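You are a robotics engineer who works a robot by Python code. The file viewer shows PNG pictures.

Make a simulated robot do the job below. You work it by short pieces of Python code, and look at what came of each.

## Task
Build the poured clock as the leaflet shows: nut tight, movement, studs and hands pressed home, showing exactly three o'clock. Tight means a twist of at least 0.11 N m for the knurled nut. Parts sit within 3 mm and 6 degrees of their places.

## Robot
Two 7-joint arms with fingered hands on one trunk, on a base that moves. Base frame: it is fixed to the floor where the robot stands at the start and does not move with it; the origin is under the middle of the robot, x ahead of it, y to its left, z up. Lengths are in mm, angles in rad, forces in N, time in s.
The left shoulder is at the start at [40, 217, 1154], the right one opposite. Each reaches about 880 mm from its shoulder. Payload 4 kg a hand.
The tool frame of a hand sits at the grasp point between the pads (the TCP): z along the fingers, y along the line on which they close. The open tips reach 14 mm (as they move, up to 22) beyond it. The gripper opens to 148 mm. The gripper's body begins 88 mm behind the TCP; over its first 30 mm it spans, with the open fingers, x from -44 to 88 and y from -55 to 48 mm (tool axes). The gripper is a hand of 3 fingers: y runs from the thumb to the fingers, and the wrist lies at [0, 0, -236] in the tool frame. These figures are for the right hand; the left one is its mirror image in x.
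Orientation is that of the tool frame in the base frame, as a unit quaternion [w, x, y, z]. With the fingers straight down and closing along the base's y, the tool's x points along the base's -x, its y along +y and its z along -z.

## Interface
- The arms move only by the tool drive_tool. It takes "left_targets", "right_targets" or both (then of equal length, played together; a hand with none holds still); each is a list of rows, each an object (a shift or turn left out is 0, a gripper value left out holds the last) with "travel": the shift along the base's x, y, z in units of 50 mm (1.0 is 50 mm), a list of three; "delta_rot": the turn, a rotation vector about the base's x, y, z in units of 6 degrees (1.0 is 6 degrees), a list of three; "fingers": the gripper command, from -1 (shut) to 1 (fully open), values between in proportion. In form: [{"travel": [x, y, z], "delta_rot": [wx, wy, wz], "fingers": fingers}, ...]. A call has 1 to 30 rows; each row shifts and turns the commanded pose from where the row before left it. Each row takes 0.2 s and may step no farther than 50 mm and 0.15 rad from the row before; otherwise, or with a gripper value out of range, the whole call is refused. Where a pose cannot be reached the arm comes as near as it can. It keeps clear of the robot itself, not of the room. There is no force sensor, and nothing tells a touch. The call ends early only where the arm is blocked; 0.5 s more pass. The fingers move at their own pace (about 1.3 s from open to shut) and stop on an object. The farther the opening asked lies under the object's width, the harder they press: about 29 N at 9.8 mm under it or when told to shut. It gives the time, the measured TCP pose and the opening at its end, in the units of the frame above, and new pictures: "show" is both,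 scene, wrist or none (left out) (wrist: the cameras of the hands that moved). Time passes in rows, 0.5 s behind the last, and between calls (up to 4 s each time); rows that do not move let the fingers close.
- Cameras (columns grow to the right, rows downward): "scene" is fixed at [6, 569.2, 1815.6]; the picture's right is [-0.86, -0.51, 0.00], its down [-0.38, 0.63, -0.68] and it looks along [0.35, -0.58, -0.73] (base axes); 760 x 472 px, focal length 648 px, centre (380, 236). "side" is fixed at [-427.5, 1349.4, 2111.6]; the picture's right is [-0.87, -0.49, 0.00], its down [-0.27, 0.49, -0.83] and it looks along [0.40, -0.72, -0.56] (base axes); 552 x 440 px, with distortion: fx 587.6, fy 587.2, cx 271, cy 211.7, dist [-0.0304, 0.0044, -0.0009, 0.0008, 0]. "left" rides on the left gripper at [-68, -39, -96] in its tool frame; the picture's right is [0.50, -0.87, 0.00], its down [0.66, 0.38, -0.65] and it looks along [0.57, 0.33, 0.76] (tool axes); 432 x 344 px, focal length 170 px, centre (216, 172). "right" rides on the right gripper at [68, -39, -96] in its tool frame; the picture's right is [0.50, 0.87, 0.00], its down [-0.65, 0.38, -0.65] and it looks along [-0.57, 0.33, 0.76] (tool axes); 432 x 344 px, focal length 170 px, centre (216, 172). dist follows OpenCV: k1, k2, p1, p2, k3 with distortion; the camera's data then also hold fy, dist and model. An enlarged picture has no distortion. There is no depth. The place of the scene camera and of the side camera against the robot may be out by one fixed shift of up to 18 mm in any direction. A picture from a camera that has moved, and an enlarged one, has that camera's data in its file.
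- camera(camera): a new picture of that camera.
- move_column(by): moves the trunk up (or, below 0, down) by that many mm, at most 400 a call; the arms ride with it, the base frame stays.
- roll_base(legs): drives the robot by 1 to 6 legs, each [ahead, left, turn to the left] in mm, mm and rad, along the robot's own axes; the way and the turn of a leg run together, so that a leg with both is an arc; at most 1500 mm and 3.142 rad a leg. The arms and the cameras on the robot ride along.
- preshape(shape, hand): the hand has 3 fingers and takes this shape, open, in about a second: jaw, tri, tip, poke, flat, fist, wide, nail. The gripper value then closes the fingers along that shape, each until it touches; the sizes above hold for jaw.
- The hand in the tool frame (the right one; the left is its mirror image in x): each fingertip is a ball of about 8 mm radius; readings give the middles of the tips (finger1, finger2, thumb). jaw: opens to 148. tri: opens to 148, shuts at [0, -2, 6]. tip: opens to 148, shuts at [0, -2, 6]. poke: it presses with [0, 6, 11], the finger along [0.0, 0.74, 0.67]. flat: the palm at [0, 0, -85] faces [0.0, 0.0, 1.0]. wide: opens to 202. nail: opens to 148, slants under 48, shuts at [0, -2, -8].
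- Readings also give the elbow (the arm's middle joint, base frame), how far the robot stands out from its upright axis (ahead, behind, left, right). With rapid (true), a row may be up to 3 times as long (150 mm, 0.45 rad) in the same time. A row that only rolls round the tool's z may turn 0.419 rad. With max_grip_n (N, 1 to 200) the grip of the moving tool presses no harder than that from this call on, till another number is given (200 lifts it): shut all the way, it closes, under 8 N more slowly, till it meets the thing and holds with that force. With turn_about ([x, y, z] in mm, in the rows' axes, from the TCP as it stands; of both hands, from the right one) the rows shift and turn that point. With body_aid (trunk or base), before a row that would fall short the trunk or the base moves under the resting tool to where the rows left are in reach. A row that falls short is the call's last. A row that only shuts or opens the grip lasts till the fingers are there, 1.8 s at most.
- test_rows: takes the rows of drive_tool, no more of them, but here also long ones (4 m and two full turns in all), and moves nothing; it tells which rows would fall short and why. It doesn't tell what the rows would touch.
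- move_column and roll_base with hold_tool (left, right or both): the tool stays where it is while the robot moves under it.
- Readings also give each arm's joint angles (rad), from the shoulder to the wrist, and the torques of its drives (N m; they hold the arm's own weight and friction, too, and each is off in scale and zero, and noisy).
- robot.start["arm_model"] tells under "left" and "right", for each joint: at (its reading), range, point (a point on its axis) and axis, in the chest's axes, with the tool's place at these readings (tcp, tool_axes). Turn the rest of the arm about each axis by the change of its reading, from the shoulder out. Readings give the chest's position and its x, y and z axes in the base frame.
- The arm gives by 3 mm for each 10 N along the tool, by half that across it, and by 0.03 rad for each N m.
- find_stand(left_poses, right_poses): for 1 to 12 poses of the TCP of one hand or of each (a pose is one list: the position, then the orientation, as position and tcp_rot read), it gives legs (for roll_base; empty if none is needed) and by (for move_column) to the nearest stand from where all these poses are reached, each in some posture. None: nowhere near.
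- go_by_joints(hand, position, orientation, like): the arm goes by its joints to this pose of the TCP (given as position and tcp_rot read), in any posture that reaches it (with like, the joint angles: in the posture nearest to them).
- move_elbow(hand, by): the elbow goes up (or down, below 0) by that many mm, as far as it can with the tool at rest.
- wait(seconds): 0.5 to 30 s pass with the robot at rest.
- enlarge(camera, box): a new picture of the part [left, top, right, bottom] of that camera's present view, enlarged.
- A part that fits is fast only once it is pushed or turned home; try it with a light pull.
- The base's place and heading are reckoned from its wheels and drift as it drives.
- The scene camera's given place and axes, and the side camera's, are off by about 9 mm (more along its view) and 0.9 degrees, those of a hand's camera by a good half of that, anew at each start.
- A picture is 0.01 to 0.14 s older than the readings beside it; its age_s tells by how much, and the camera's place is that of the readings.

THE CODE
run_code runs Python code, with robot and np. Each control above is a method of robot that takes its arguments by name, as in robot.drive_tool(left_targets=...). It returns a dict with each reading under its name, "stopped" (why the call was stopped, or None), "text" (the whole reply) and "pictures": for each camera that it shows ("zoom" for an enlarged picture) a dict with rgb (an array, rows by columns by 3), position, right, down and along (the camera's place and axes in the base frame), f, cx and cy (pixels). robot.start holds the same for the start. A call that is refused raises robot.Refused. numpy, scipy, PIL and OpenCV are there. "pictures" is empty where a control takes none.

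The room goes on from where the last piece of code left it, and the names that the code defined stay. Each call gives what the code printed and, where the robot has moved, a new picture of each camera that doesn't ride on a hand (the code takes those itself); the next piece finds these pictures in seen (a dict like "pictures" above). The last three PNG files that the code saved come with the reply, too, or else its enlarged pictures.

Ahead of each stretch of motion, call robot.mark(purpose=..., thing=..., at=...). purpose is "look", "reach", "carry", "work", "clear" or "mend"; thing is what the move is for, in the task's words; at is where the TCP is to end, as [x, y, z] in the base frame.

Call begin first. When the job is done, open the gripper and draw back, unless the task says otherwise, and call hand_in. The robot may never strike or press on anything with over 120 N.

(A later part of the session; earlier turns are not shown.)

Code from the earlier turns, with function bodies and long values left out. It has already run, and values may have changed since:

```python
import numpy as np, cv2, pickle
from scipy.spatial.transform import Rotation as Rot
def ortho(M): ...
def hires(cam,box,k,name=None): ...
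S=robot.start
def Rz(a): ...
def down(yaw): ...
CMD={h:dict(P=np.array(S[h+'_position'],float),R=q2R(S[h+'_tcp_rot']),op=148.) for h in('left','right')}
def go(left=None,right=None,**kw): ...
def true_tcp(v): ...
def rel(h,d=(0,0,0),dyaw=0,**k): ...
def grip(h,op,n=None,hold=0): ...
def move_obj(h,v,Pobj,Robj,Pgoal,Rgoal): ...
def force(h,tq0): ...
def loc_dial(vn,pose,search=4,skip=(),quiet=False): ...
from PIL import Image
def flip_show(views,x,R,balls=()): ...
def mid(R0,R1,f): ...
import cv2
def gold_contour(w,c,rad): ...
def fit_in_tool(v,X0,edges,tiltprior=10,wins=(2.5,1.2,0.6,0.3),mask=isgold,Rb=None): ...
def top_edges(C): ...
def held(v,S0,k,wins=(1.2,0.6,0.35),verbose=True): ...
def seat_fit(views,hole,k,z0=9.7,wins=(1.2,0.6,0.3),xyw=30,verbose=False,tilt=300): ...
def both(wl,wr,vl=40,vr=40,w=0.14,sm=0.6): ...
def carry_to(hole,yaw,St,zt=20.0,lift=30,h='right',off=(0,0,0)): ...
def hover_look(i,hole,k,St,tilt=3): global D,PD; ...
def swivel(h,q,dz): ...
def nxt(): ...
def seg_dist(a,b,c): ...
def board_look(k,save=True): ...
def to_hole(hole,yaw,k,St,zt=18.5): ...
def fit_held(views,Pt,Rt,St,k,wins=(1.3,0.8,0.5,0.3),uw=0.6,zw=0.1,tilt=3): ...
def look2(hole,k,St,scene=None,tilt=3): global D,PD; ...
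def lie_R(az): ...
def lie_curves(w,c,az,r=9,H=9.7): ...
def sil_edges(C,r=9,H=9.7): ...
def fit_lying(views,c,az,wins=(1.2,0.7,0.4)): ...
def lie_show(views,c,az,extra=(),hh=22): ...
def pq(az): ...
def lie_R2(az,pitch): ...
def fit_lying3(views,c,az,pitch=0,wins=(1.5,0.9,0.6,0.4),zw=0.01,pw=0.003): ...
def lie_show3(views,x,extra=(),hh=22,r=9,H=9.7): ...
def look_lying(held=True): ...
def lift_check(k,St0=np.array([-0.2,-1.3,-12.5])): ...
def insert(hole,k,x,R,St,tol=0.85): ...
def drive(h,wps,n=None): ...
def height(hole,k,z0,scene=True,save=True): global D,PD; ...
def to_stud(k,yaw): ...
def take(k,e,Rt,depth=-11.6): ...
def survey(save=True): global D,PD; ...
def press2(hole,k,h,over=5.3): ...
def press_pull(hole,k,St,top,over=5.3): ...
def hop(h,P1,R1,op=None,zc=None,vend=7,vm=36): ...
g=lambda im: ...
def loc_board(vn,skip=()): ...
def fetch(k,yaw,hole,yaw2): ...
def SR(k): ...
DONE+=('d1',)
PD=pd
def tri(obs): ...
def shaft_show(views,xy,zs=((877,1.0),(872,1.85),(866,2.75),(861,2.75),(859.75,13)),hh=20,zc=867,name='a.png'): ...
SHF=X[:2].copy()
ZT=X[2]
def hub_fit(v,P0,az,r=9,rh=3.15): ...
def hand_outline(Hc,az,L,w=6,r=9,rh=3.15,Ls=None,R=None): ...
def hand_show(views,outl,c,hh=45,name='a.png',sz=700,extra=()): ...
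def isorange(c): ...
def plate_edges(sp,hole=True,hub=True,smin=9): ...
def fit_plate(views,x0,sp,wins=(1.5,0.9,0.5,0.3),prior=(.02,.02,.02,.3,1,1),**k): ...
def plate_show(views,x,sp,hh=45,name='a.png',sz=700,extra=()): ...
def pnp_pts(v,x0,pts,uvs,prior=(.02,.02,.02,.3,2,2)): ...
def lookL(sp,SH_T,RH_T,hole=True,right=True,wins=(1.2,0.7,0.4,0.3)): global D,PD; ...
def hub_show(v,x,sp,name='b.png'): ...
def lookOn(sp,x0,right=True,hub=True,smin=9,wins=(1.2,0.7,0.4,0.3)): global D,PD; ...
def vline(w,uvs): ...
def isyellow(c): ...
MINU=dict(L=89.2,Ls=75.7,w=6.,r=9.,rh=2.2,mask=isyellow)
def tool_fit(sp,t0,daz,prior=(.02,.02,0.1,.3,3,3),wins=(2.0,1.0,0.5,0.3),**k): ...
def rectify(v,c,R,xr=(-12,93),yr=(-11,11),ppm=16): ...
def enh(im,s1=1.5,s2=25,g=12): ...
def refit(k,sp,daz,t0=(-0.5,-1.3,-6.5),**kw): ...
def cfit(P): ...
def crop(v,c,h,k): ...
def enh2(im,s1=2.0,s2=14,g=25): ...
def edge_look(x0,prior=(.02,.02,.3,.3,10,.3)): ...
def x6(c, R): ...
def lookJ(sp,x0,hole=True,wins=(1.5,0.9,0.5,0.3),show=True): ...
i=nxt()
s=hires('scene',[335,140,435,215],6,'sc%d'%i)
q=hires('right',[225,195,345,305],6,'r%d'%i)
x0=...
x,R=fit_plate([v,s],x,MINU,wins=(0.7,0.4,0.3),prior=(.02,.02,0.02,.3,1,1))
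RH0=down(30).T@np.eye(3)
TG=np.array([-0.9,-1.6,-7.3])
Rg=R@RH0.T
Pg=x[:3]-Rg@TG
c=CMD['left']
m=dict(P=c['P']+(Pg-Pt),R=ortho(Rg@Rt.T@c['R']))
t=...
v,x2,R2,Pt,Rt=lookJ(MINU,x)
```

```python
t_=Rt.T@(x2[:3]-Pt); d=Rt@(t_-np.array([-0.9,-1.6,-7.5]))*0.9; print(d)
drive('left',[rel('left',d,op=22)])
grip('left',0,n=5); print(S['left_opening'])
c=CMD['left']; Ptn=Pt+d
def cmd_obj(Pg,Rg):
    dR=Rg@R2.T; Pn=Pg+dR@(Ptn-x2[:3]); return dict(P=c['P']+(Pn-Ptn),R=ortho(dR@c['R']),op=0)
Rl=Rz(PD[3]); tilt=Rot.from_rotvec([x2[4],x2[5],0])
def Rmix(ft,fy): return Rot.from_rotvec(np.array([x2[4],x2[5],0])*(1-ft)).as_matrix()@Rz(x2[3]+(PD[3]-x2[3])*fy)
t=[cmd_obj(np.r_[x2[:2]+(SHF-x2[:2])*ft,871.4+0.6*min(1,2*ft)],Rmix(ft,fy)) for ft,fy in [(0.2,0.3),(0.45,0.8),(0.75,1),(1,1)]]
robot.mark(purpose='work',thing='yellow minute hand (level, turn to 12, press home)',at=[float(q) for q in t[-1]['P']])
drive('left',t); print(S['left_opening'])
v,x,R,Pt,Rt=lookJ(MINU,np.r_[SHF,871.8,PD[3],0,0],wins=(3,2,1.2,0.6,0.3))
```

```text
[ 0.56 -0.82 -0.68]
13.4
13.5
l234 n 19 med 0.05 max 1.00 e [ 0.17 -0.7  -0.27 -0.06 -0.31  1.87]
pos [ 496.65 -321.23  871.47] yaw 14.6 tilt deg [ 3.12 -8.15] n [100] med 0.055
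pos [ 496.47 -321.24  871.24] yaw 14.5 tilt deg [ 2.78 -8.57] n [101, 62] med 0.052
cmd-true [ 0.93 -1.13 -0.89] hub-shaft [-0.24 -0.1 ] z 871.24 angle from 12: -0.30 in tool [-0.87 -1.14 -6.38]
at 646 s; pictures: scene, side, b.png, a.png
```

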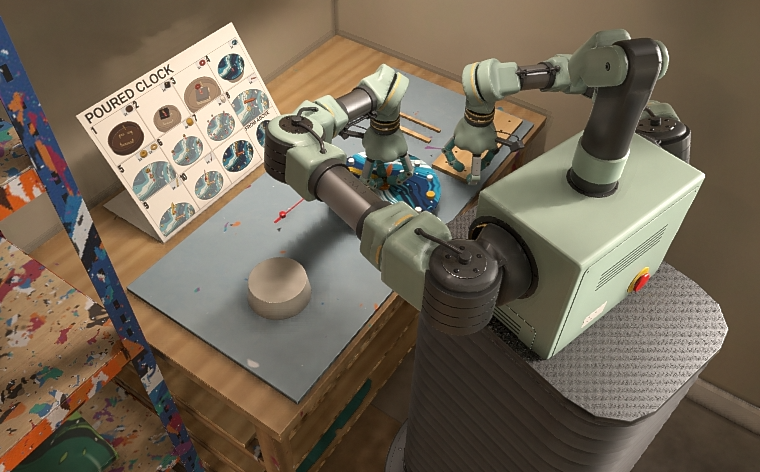

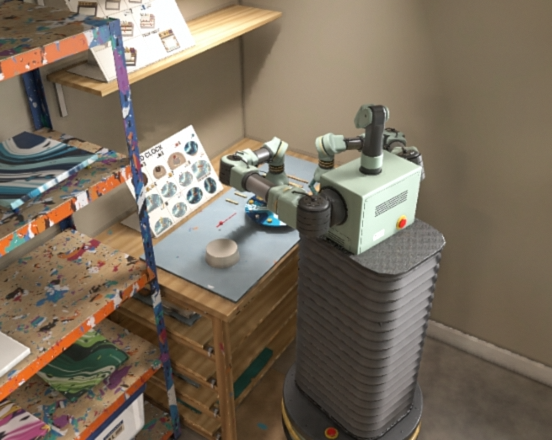

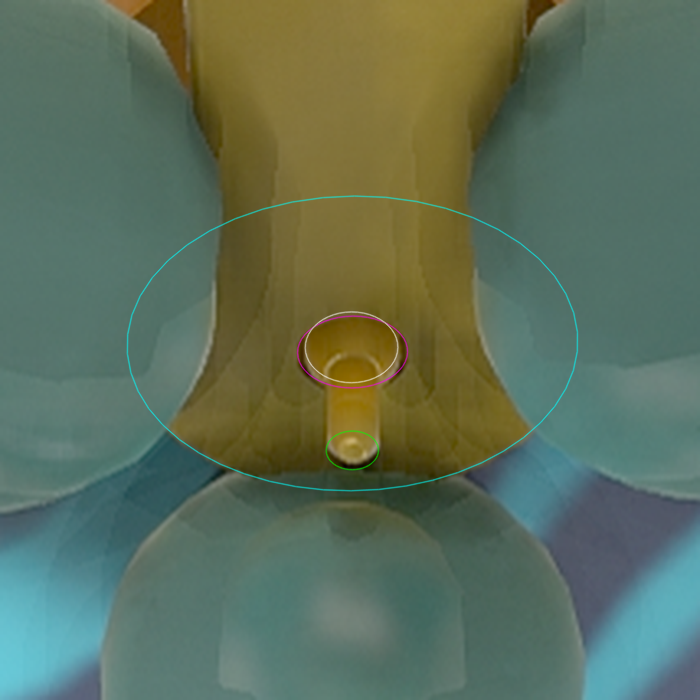

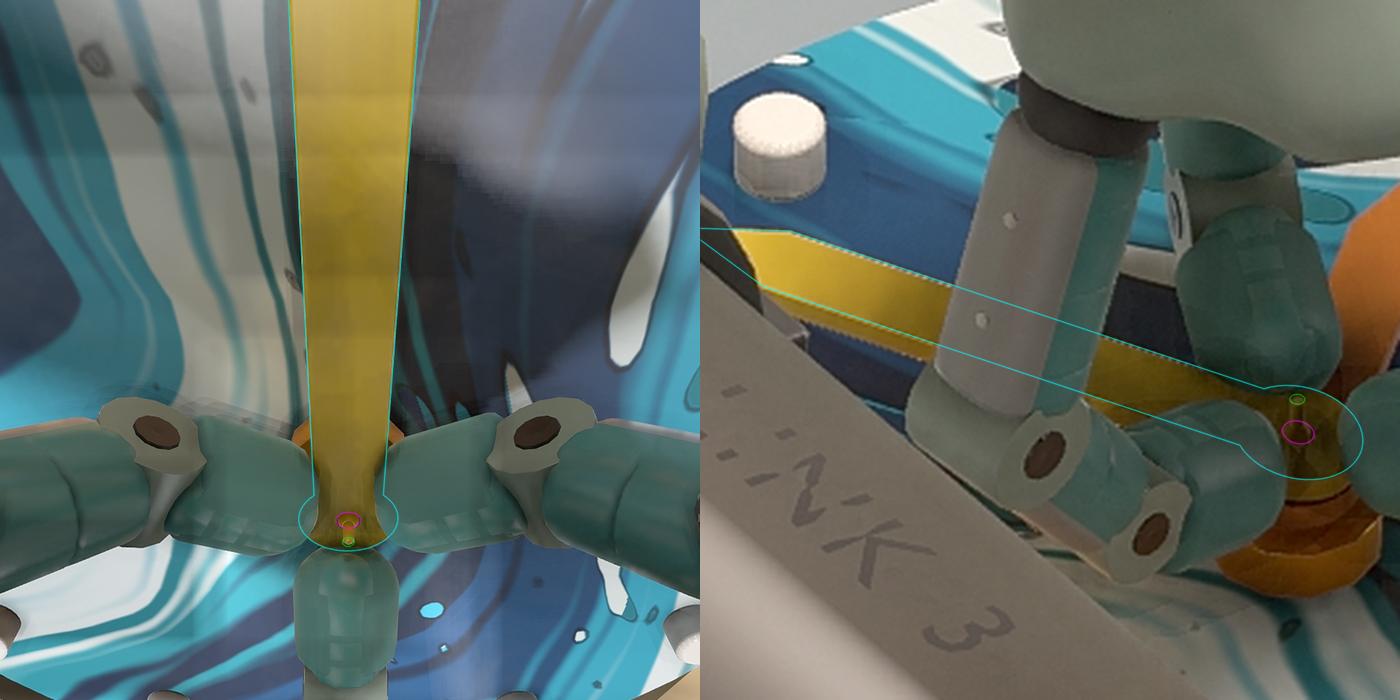

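```python
tq0=np.array(S['left_joint torques'])
drive('left',[rel('left',(0.1,0.05,-1.2),op=0),rel('left',(0.15,0.1,-2.6),op=0)]); print(S['left_opening'],force('left',tq0))
v,x,R,Pt,Rt=lookJ(MINU,np.r_[SHF,870.8,PD[3],x[4]/2,x[5]/2],wins=(3,2,1.2,0.6,0.3))
```

```text
13.6 [-0.96 -0.26  2.37]
l235 n 19 med 0.05 max 0.99 e [ 0.15 -0.75 -0.2   0.19 -0.47  2.13]
pos [ 496.12 -321.38  870.79] yaw 14.5 tilt deg [ 2.78 -8.49] n [97] med 0.051
pos [ 496.49 -321.24  871.1 ] yaw 14.4 tilt deg [ 1.07 -8.62] n [98, 64] med 0.070
cmd-true [ 1.12 -0.99 -3.29] hub-shaft [-0.21 -0.1 ] z 871.10 angle from 12: -0.17 in tool [-0.95 -1.16 -6.44]
at 647 s; pictures: scene, side, b.png, a.png
```

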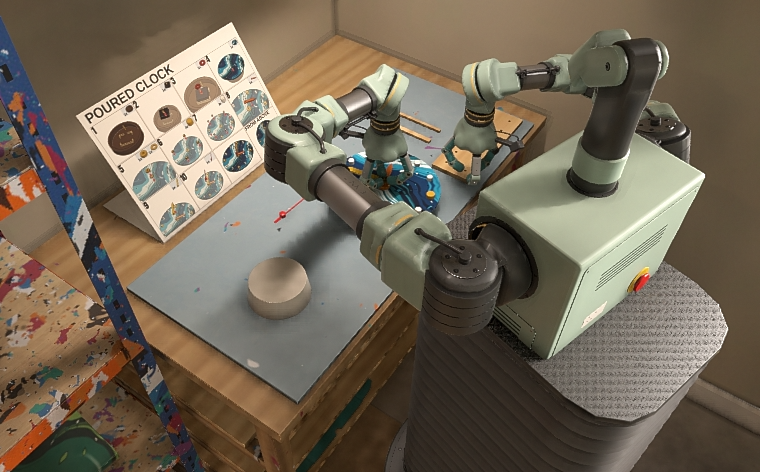

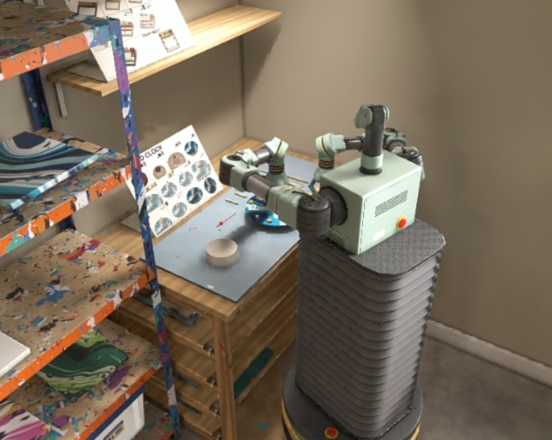

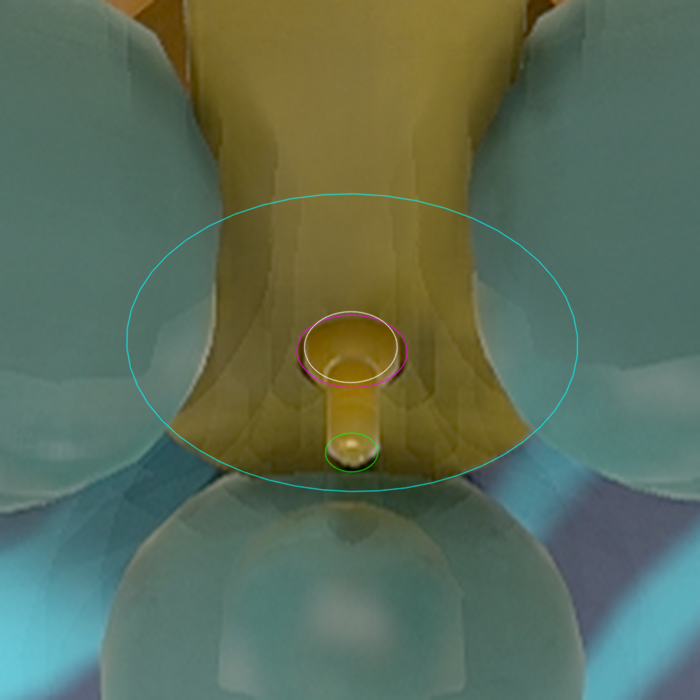

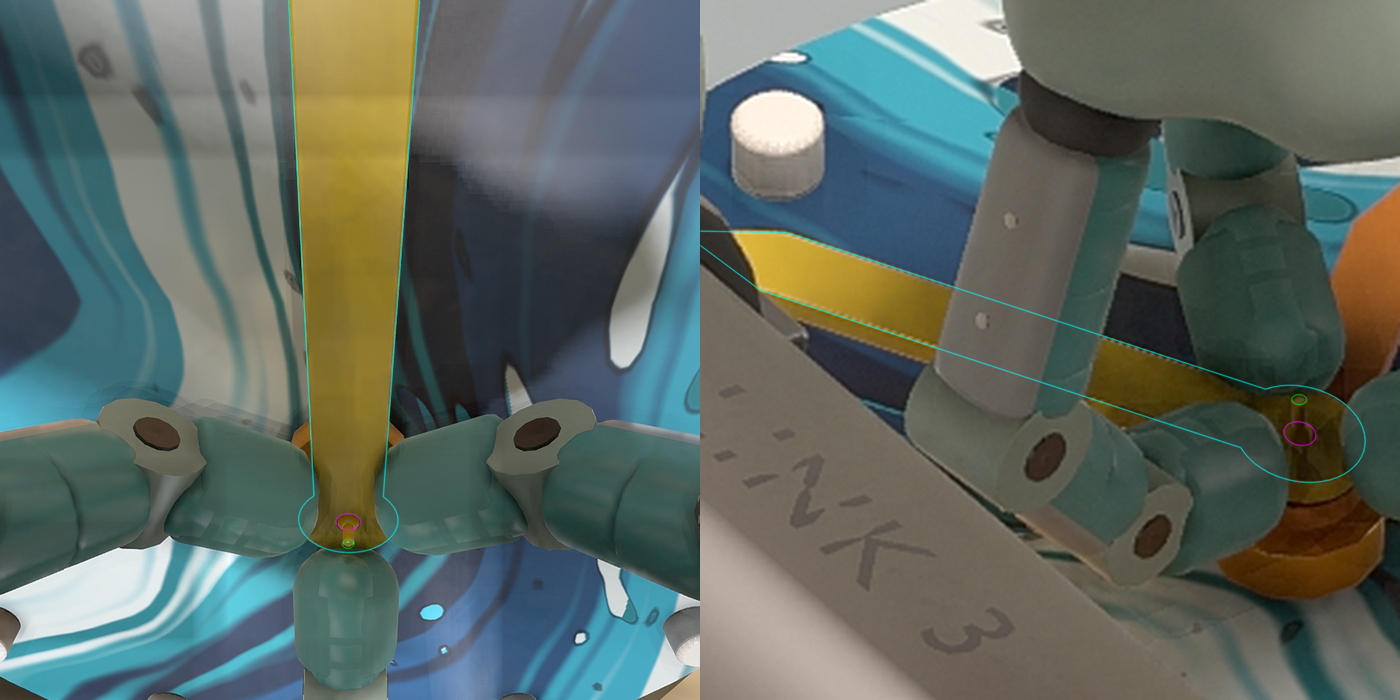

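```python
m=move_obj('left',v,x[:3],R,np.r_[SHF,x[2]+0.6],Rz(PD[3])); c=CMD['left']; print(m['P']-c['P'])
t=[dict(P=c['P']+(m['P']-c['P'])*a,R=mid(c['R'],m['R'],a),op=0) for a in (0.25,0.55,0.85,1)]
drive('left',t); print(S['left_opening'],force('left',tq0))
v,x,R,Pt,Rt=lookJ(MINU,np.r_[SHF,870.8,PD[3],0,0],wins=(3,2,1.2,0.6,0.3))
q=hires('right',[225,195,345,305],6,'r%d'%nxt()); Image.fromarray(q['rgb'][::-1,::-1]).save('c.png')
```

```text
[-0.74 -0.01  0.9 ]
13.9 [ 0.37 -2.44  1.36]
l236 n 15 med 0.05 max 0.46 e [-0.3  -0.96  0.21  0.33 -1.5   0.65]
pos [ 497.07 -321.17  870.8 ] yaw 14.4 tilt deg [0.79 0.16] n [101] med 0.024
pos [ 496.68 -321.28  870.43] yaw 14.4 tilt deg [1.51 0.26] n [101, 69] med 0.058
cmd-true [ 1.03 -1.24 -1.97] hub-shaft [-0.02 -0.14] z 870.43 angle from 12: -0.17 in tool [-0.62 -1.35 -6.45]
at 648 s; pictures: scene, side, b.png, a.png, c.png
```

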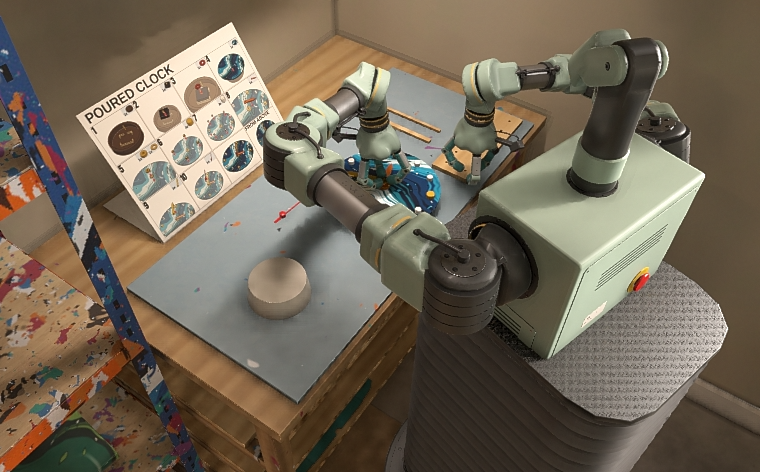

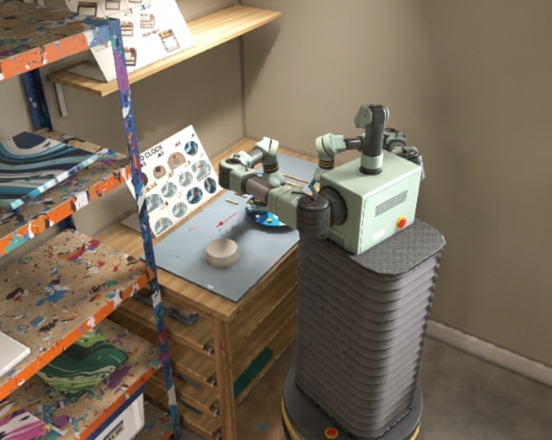

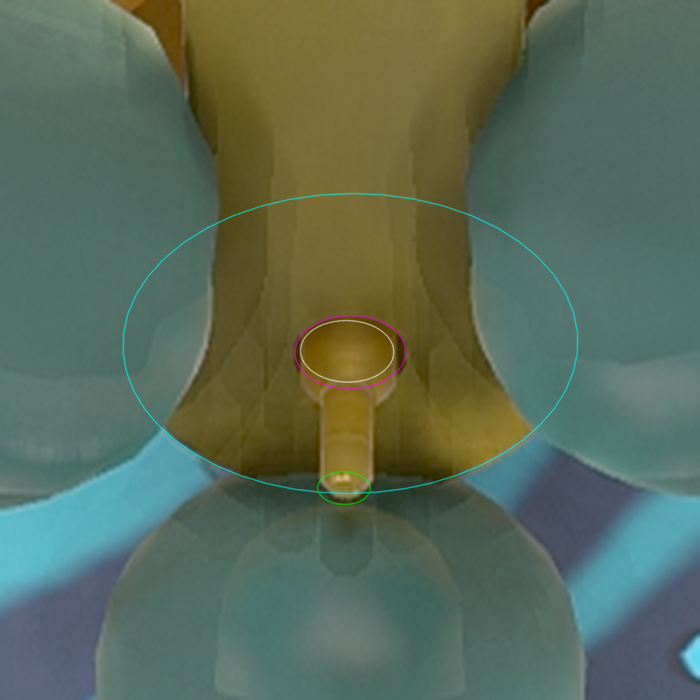

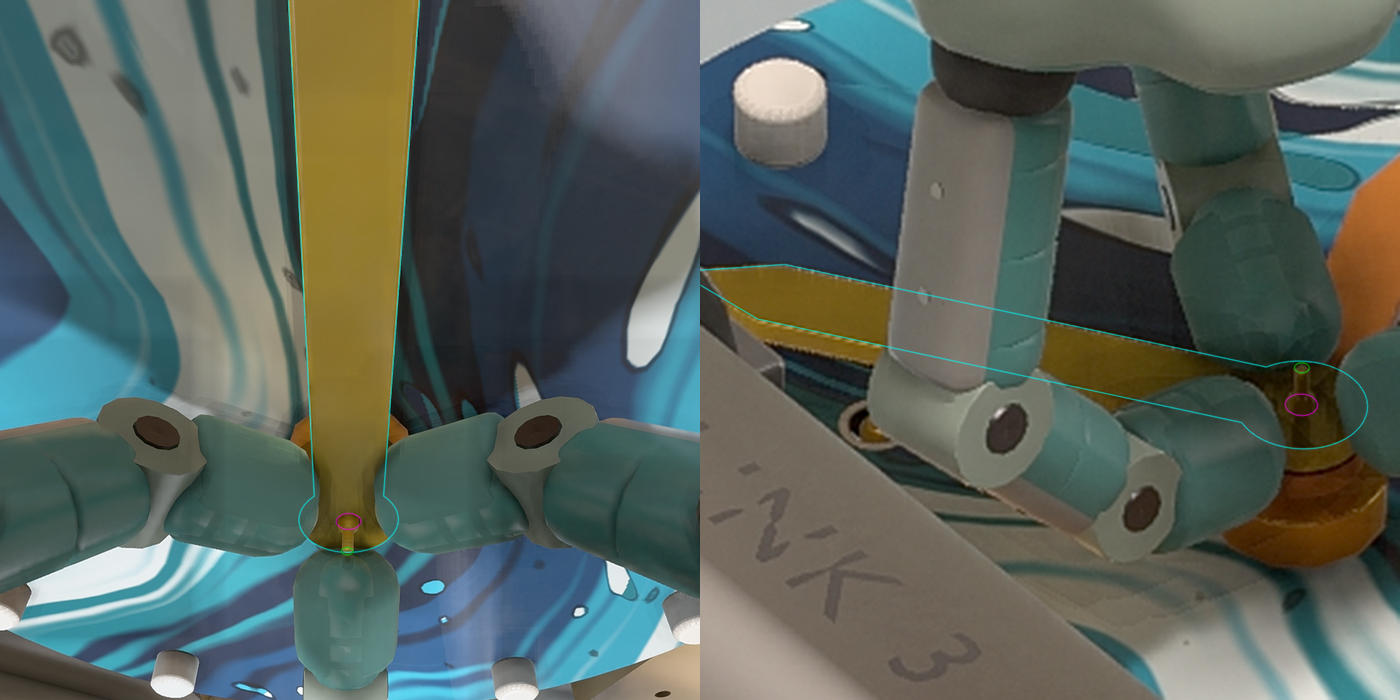

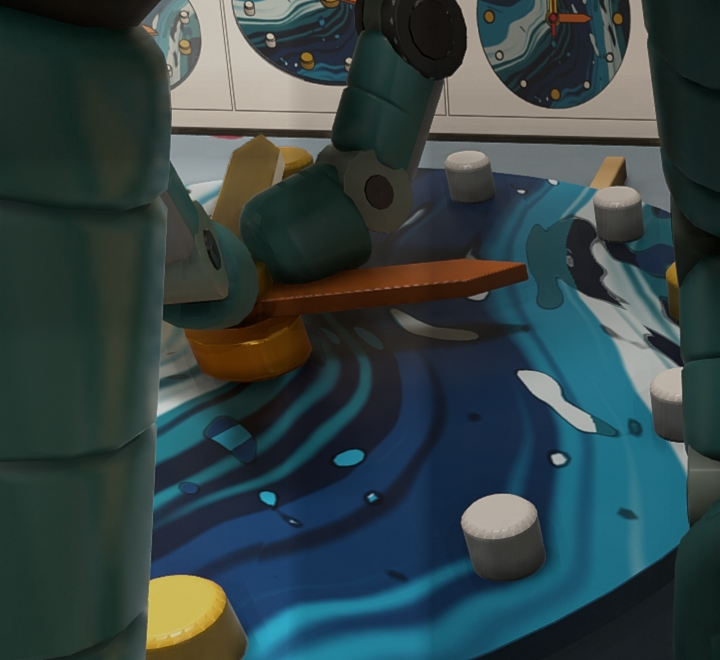

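```python
drive('left',[rel('left',(0,0.15,-1.7),op=0),rel('left',(0,0.2,-3.4),op=0),rel('left',(0,0.2,-3.4),op=0)]); print(S['left_opening'],force('left',tq0))
v,x,R,Pt,Rt=lookJ(MINU,np.r_[SHF,870.4,PD[3],0,0],wins=(2,1.2,0.6,0.3))
```

```text
14.3 [ 0.22 -0.71  9.31]
l238 n 16 med 0.07 max 0.45 e [-0.54  0.12  0.39  0.02 -0.56 -0.84]
pos [ 496.71 -321.39  870.52] yaw 12.0 tilt deg [ 1.85 -0.8 ] n [101] med 0.028
pos [ 496.66 -321.37  870.44] yaw 11.9 tilt deg [ 1.81 -0.48] n [102, 63] med 0.060
cmd-true [ 1.3  -0.93 -4.92] hub-shaft [-0.04 -0.24] z 870.44 angle from 12: 2.29 in tool [-0.71 -1.48 -6.95]
at 649 s; pictures: scene, side, b.png, a.png
```

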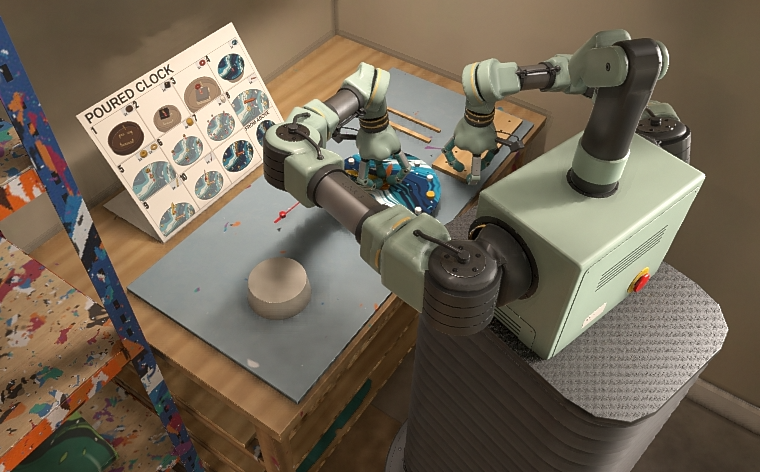

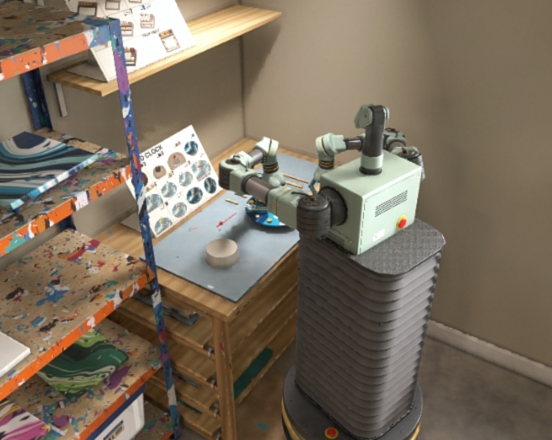

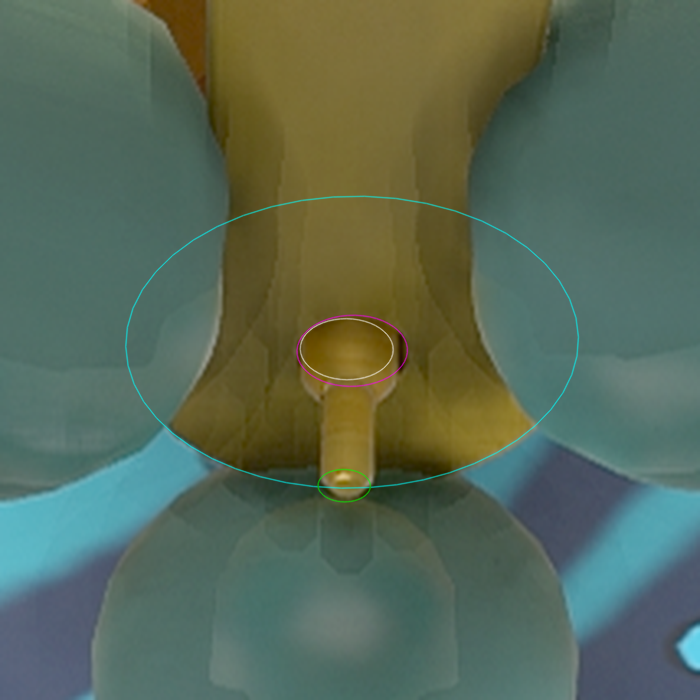

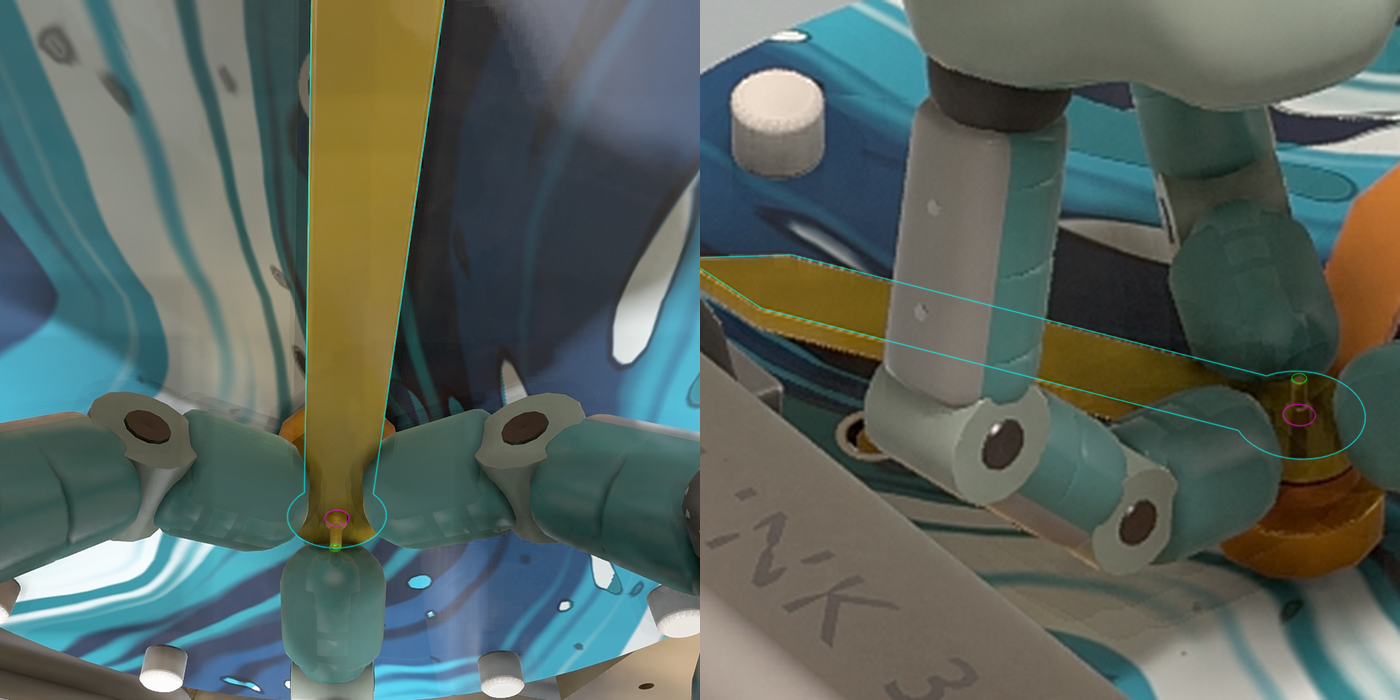

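```python
c=CMD['left']
drive('left',[rel('left',(-0.1,0,2.4),dyaw=1.2,op=0),rel('left',(-0.3,0,4.8),dyaw=2.3,op=0)]); print(S['left_opening'],force('left',tq0))
v,x,R,Pt,Rt=lookJ(MINU,np.r_[SHF,870.4,PD[3],0,0],wins=(2,1.2,0.6,0.3),show=False)
robot.mark(purpose='work',thing='yellow minute hand (light pull)',at=[float(q) for q in CMD['left']['P']+[0,0,3]])
drive('left',[rel('left',(0,0,1.5),op=0),rel('left',(0,0,3.0),op=0)]); print(S['left_opening'],force('left',tq0))
v,x,R,Pt,Rt=lookJ(MINU,np.r_[SHF,871.4,PD[3],0,0],wins=(3,2,1.2,0.6,0.3))
```

```text
13.4 [ 1.03 -0.51 -1.76]
l239 n 16 med 0.07 max 0.41 e [-1.46 -0.81  0.18 -0.5  -0.36 -1.7 ]
pos [ 496.9  -321.32  870.9 ] yaw 15.1 tilt deg [ 3.24 -2.03] n [104] med 0.039
pos [ 496.56 -321.4   870.52] yaw 15.1 tilt deg [ 3.74 -2.09] n [103, 77] med 0.058
cmd-true [ 0.88 -1.01 -0.65] hub-shaft [-0.14 -0.27] z 870.52 angle from 12: -0.90 in tool [-0.47 -1.5  -6.47]
13.5 [ 1.83 -0.39 -4.2 ]
l240 n 16 med 0.05 max 0.33 e [-0.37 -0.66 -0.06 -0.02  1.01  0.92]
pos [ 497.09 -320.95  873.56] yaw 14.9 tilt deg [ 2.09 -2.64] n [101] med 0.031
pos [ 496.79 -321.05  873.29] yaw 14.9 tilt deg [ 3.06 -2.6 ] n [102, 75] med 0.030
cmd-true [ 0.55 -1.17 -0.82] hub-shaft [0.09 0.09] z 873.29 angle from 12: -0.69 in tool [-0.59 -1.33 -6.06]
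at 650 s; pictures: scene, side, b.png, a.png
```

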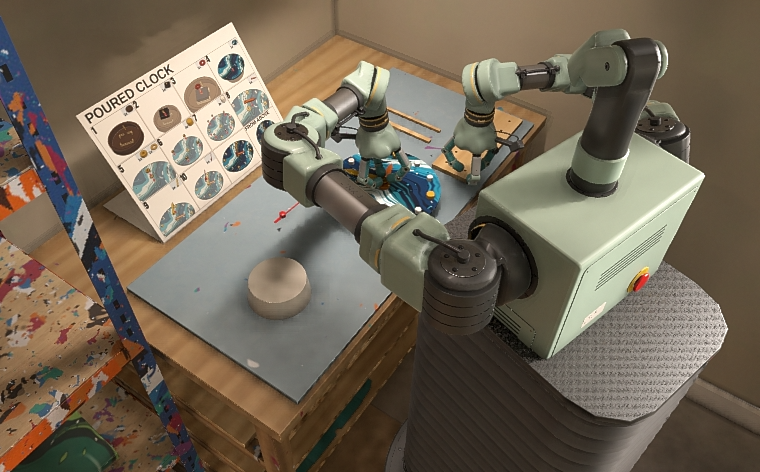

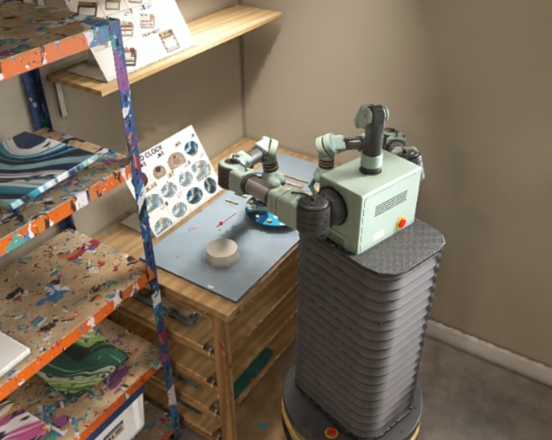

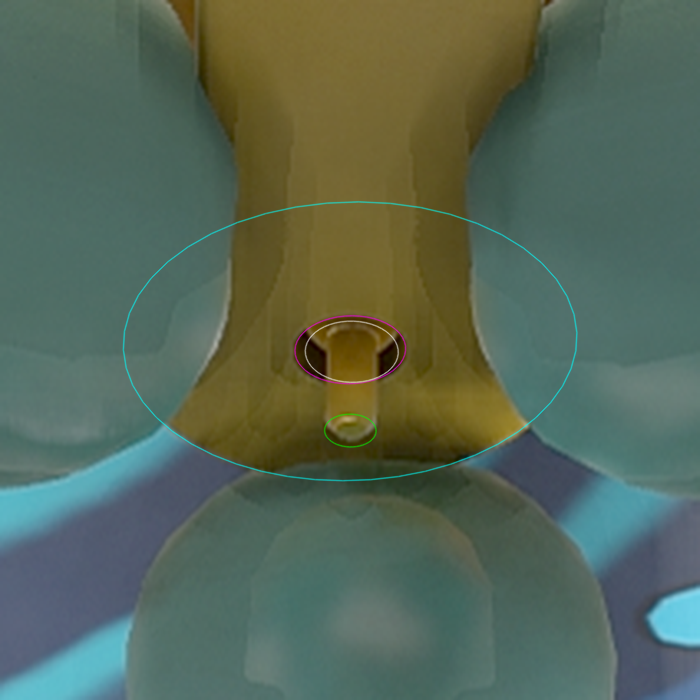

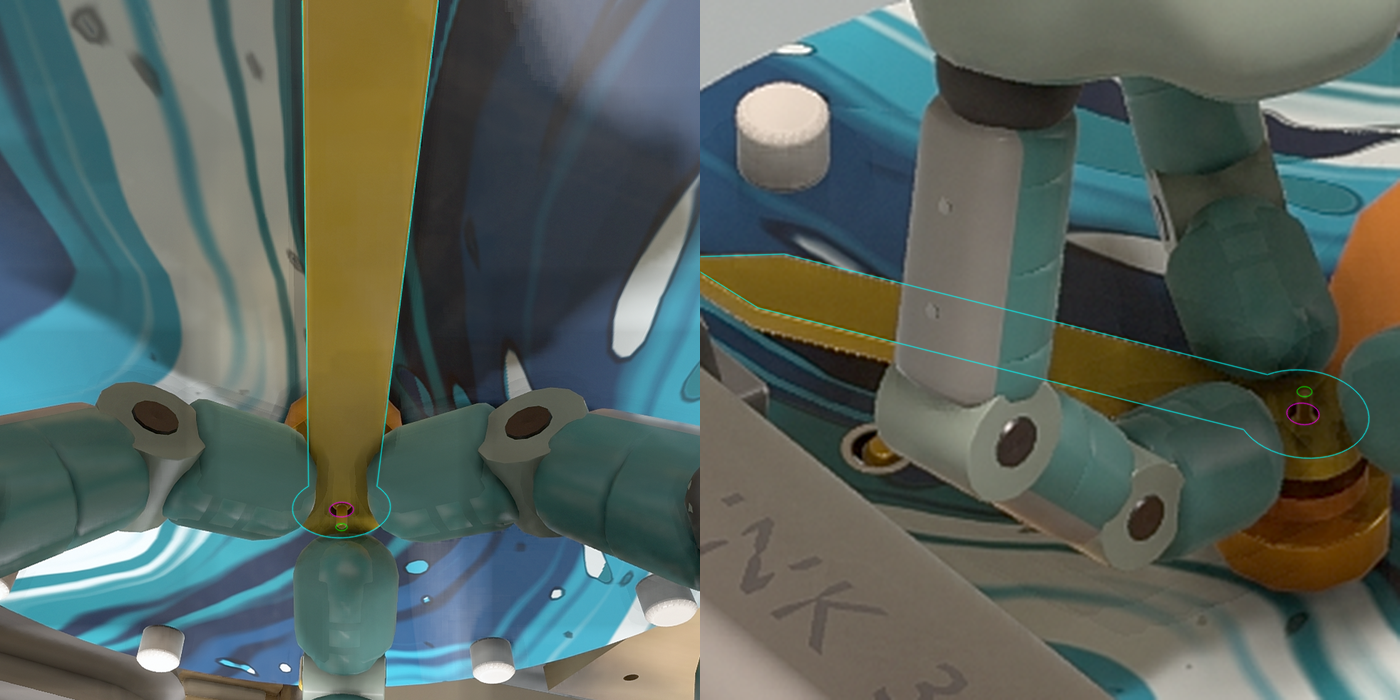

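```python
goalP=np.r_[SHF,877.8]; m=move_obj('left',v,x[:3],R,goalP,Rz(PD[3])); c=CMD['left']; print(m['P']-c['P'])
robot.mark(purpose='work',thing='yellow minute hand (lift clear, press home again)',at=[float(q) for q in m['P']])
drive('left',[dict(P=c['P']+(m['P']-c['P'])*a,R=mid(c['R'],m['R'],a),op=0) for a in (0.35,0.75,1)]); print(S['left_opening'])
v,x,R,Pt,Rt=lookJ(MINU,np.r_[goalP,PD[3],0,0],wins=(3,2,1.2,0.6,0.3))
```

```text
[-0.35 -0.36  4.62]
13.0
l241 n 15 med 0.11 max 0.29 e [ 0.3  -1.24 -0.05 -1.66 -0.33 -0.04]
pos [ 497.16 -320.79  878.1 ] yaw 14.0 tilt deg [0.08 0.54] n [104] med 0.024
pos [ 496.76 -320.94  877.8 ] yaw 14.0 tilt deg [0.75 0.31] n [102, 81] med 0.030
cmd-true [ 0.46 -1.31 -0.8 ] hub-shaft [0.06 0.2 ] z 877.80 angle from 12: 0.19 in tool [-0.59 -1.27 -6.08]
at 651 s; pictures: scene, side, b.png, a.png
```

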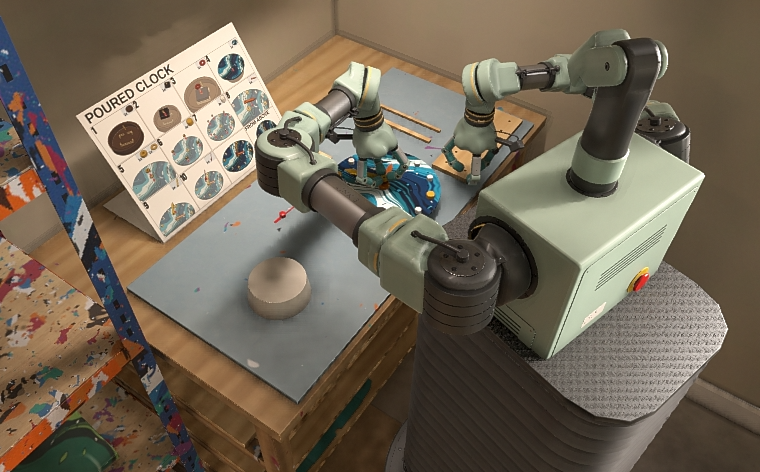

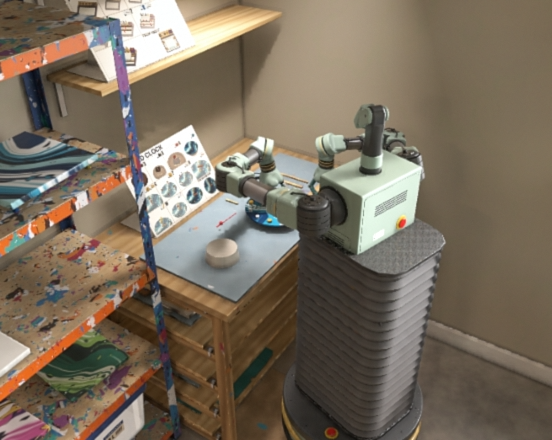

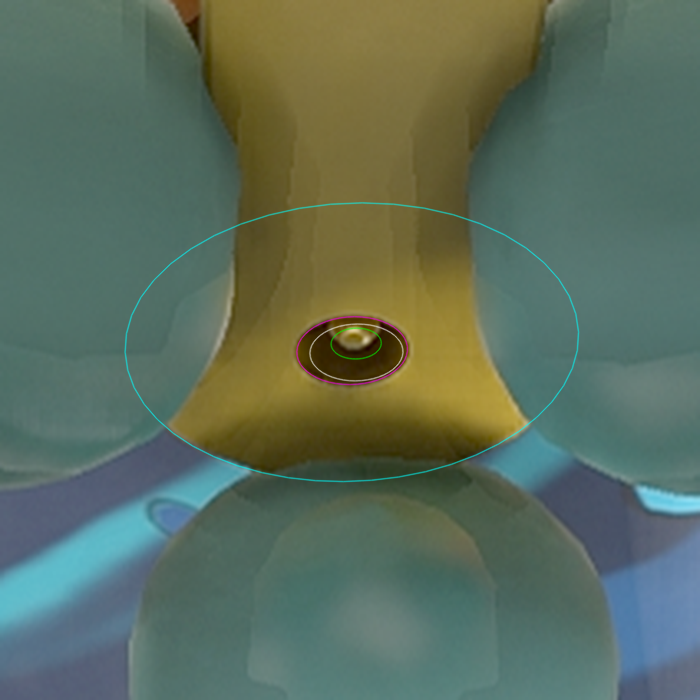

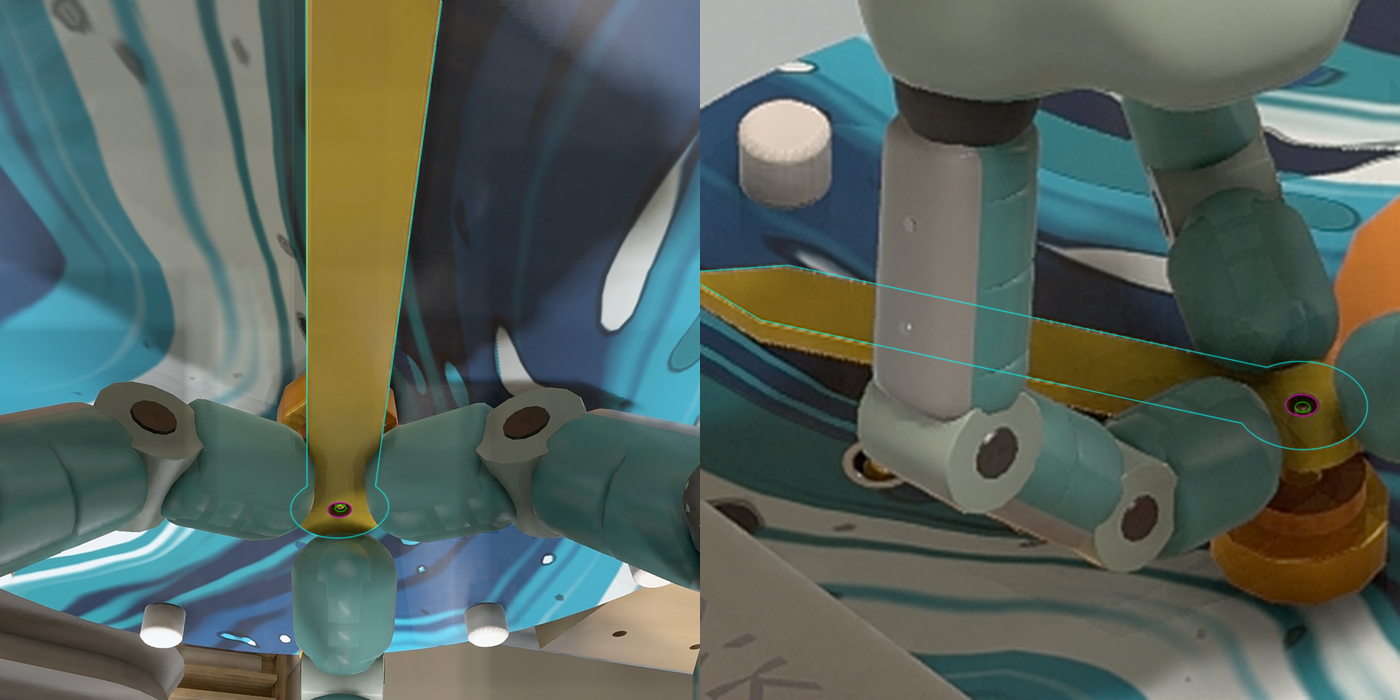

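```python
tq0=np.array(S['left_joint torques'])
drive('left',[rel('left',(0.05,0.15,-2.5),op=0),rel('left',(0.05,0.2,-4.7),op=0),rel('left',(0.05,0.2,-6.7),op=0)]); print(S['left_opening'],force('left',tq0))
v,x,R,Pt,Rt=lookJ(MINU,np.r_[SHF,872,PD[3],0,0],wins=(3,2,1.2,0.6,0.3))
```

```text
13.1 [ 0.42 -2.16  1.08]
l242 n 16 med 0.05 max 0.43 e [-1.02 -0.23  0.47  0.1   0.72  1.88]
pos [ 497.56 -320.65  871.81] yaw 12.5 tilt deg [1.69 0.99] n [101] med 0.044
pos [ 496.93 -320.94  871.27] yaw 12.6 tilt deg [2.04 1.41] n [101, 80] med 0.076
cmd-true [ 0.5  -1.   -0.94] hub-shaft [0.22 0.2 ] z 871.27 angle from 12: 1.60 in tool [-0.78 -1.28 -6.15]
at 652 s; pictures: scene, side, b.png, a.png
```

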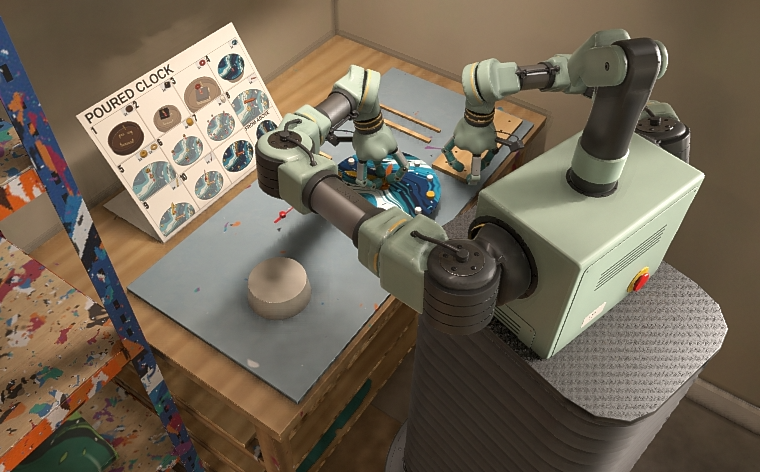

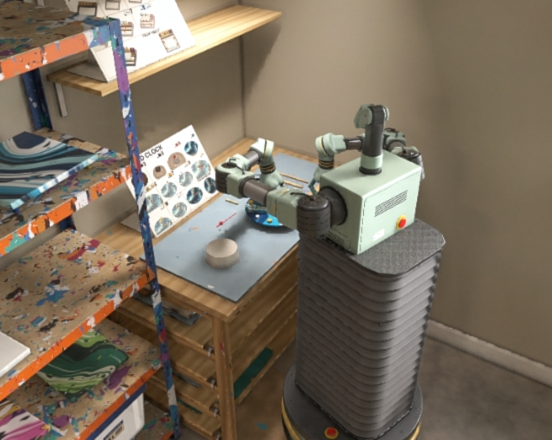

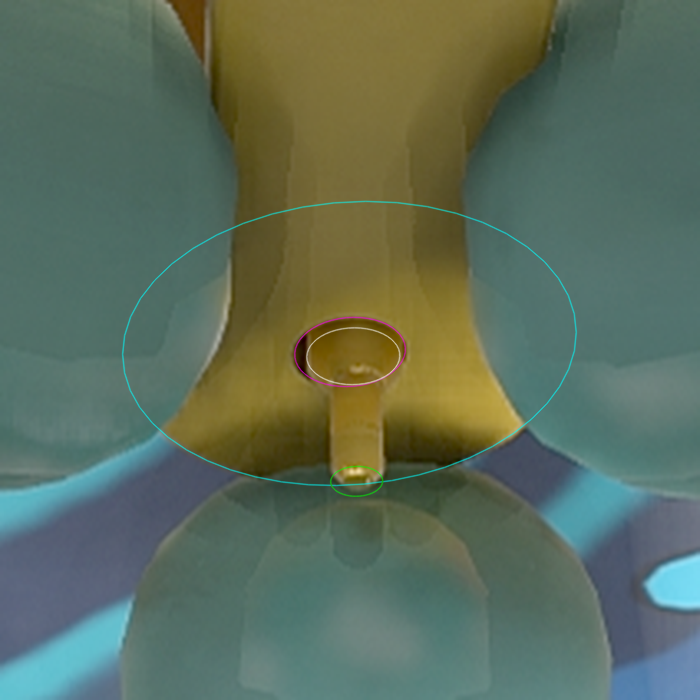

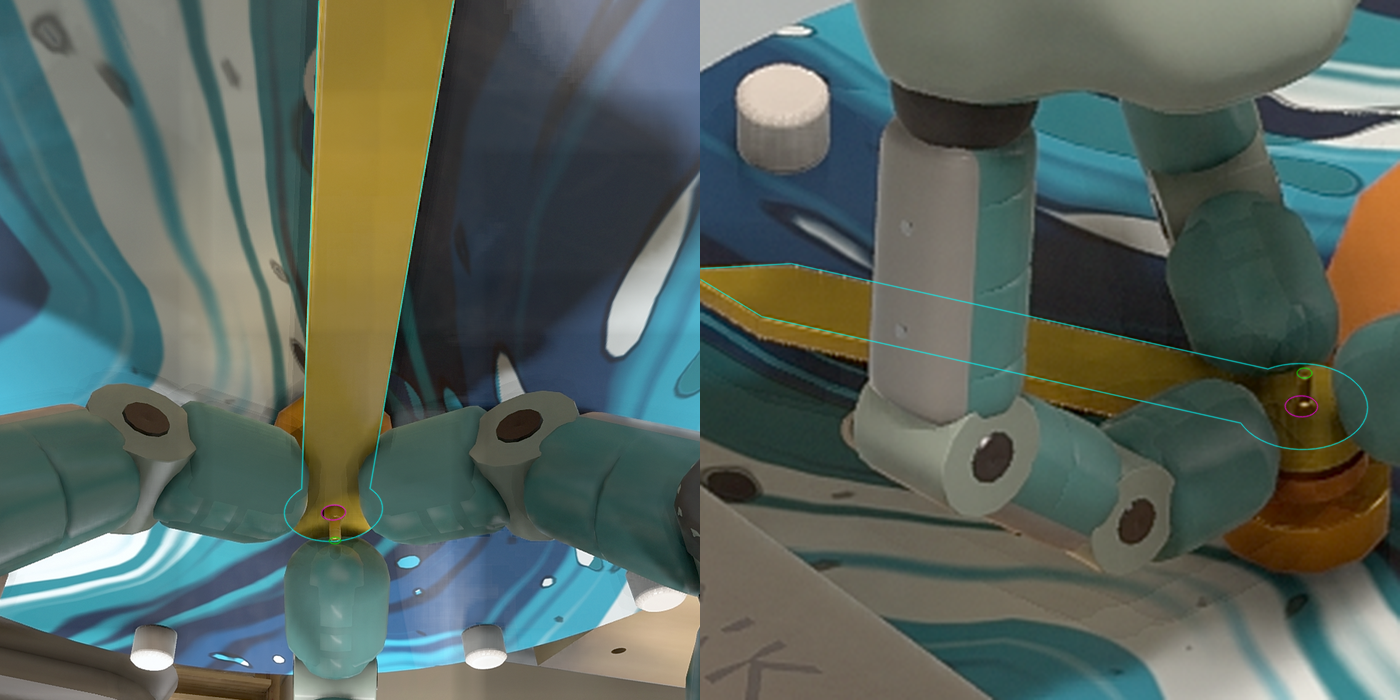

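```python
drive('left',[rel('left',(-0.1,-0.1,-0.8),dyaw=1.7,op=0),rel('left',(-0.15,-0.1,-3.4),dyaw=1.7,op=0),rel('left',(-0.15,-0.1,-6.4),dyaw=1.7,op=0),rel('left',(-0.15,-0.1,-6.4),dyaw=1.7,op=0)]); print(S['left_opening'],force('left',tq0))
v,x,R,Pt,Rt=lookJ(MINU,np.r_[SHF,870.4,PD[3],0,0],wins=(3,2,1.2,0.6,0.3))
q=hires('right',[225,195,345,305],6,'r%d'%nxt()); Image.fromarray(q['rgb'][::-1,::-1]).save('c.png')
```

```text
14.3 [ 1.97 -5.04  9.31]
l243 n 16 med 0.06 max 0.35 e [ 0.24 -1.62  0.65 -1.04  1.09  0.44]
pos [ 497.68 -320.92  871.11] yaw 14.1 tilt deg [0.6  1.86] n [97] med 0.022
pos [ 496.86 -321.22  870.43] yaw 14.2 tilt deg [1.76 2.21] n [99, 77] med 0.080
cmd-true [ 0.34 -0.59 -5.61] hub-shaft [ 0.16 -0.09] z 870.43 angle from 12: 0.04 in tool [-0.66 -1.07 -7.01]
at 653 s; pictures: scene, side, b.png, a.png, c.png
```

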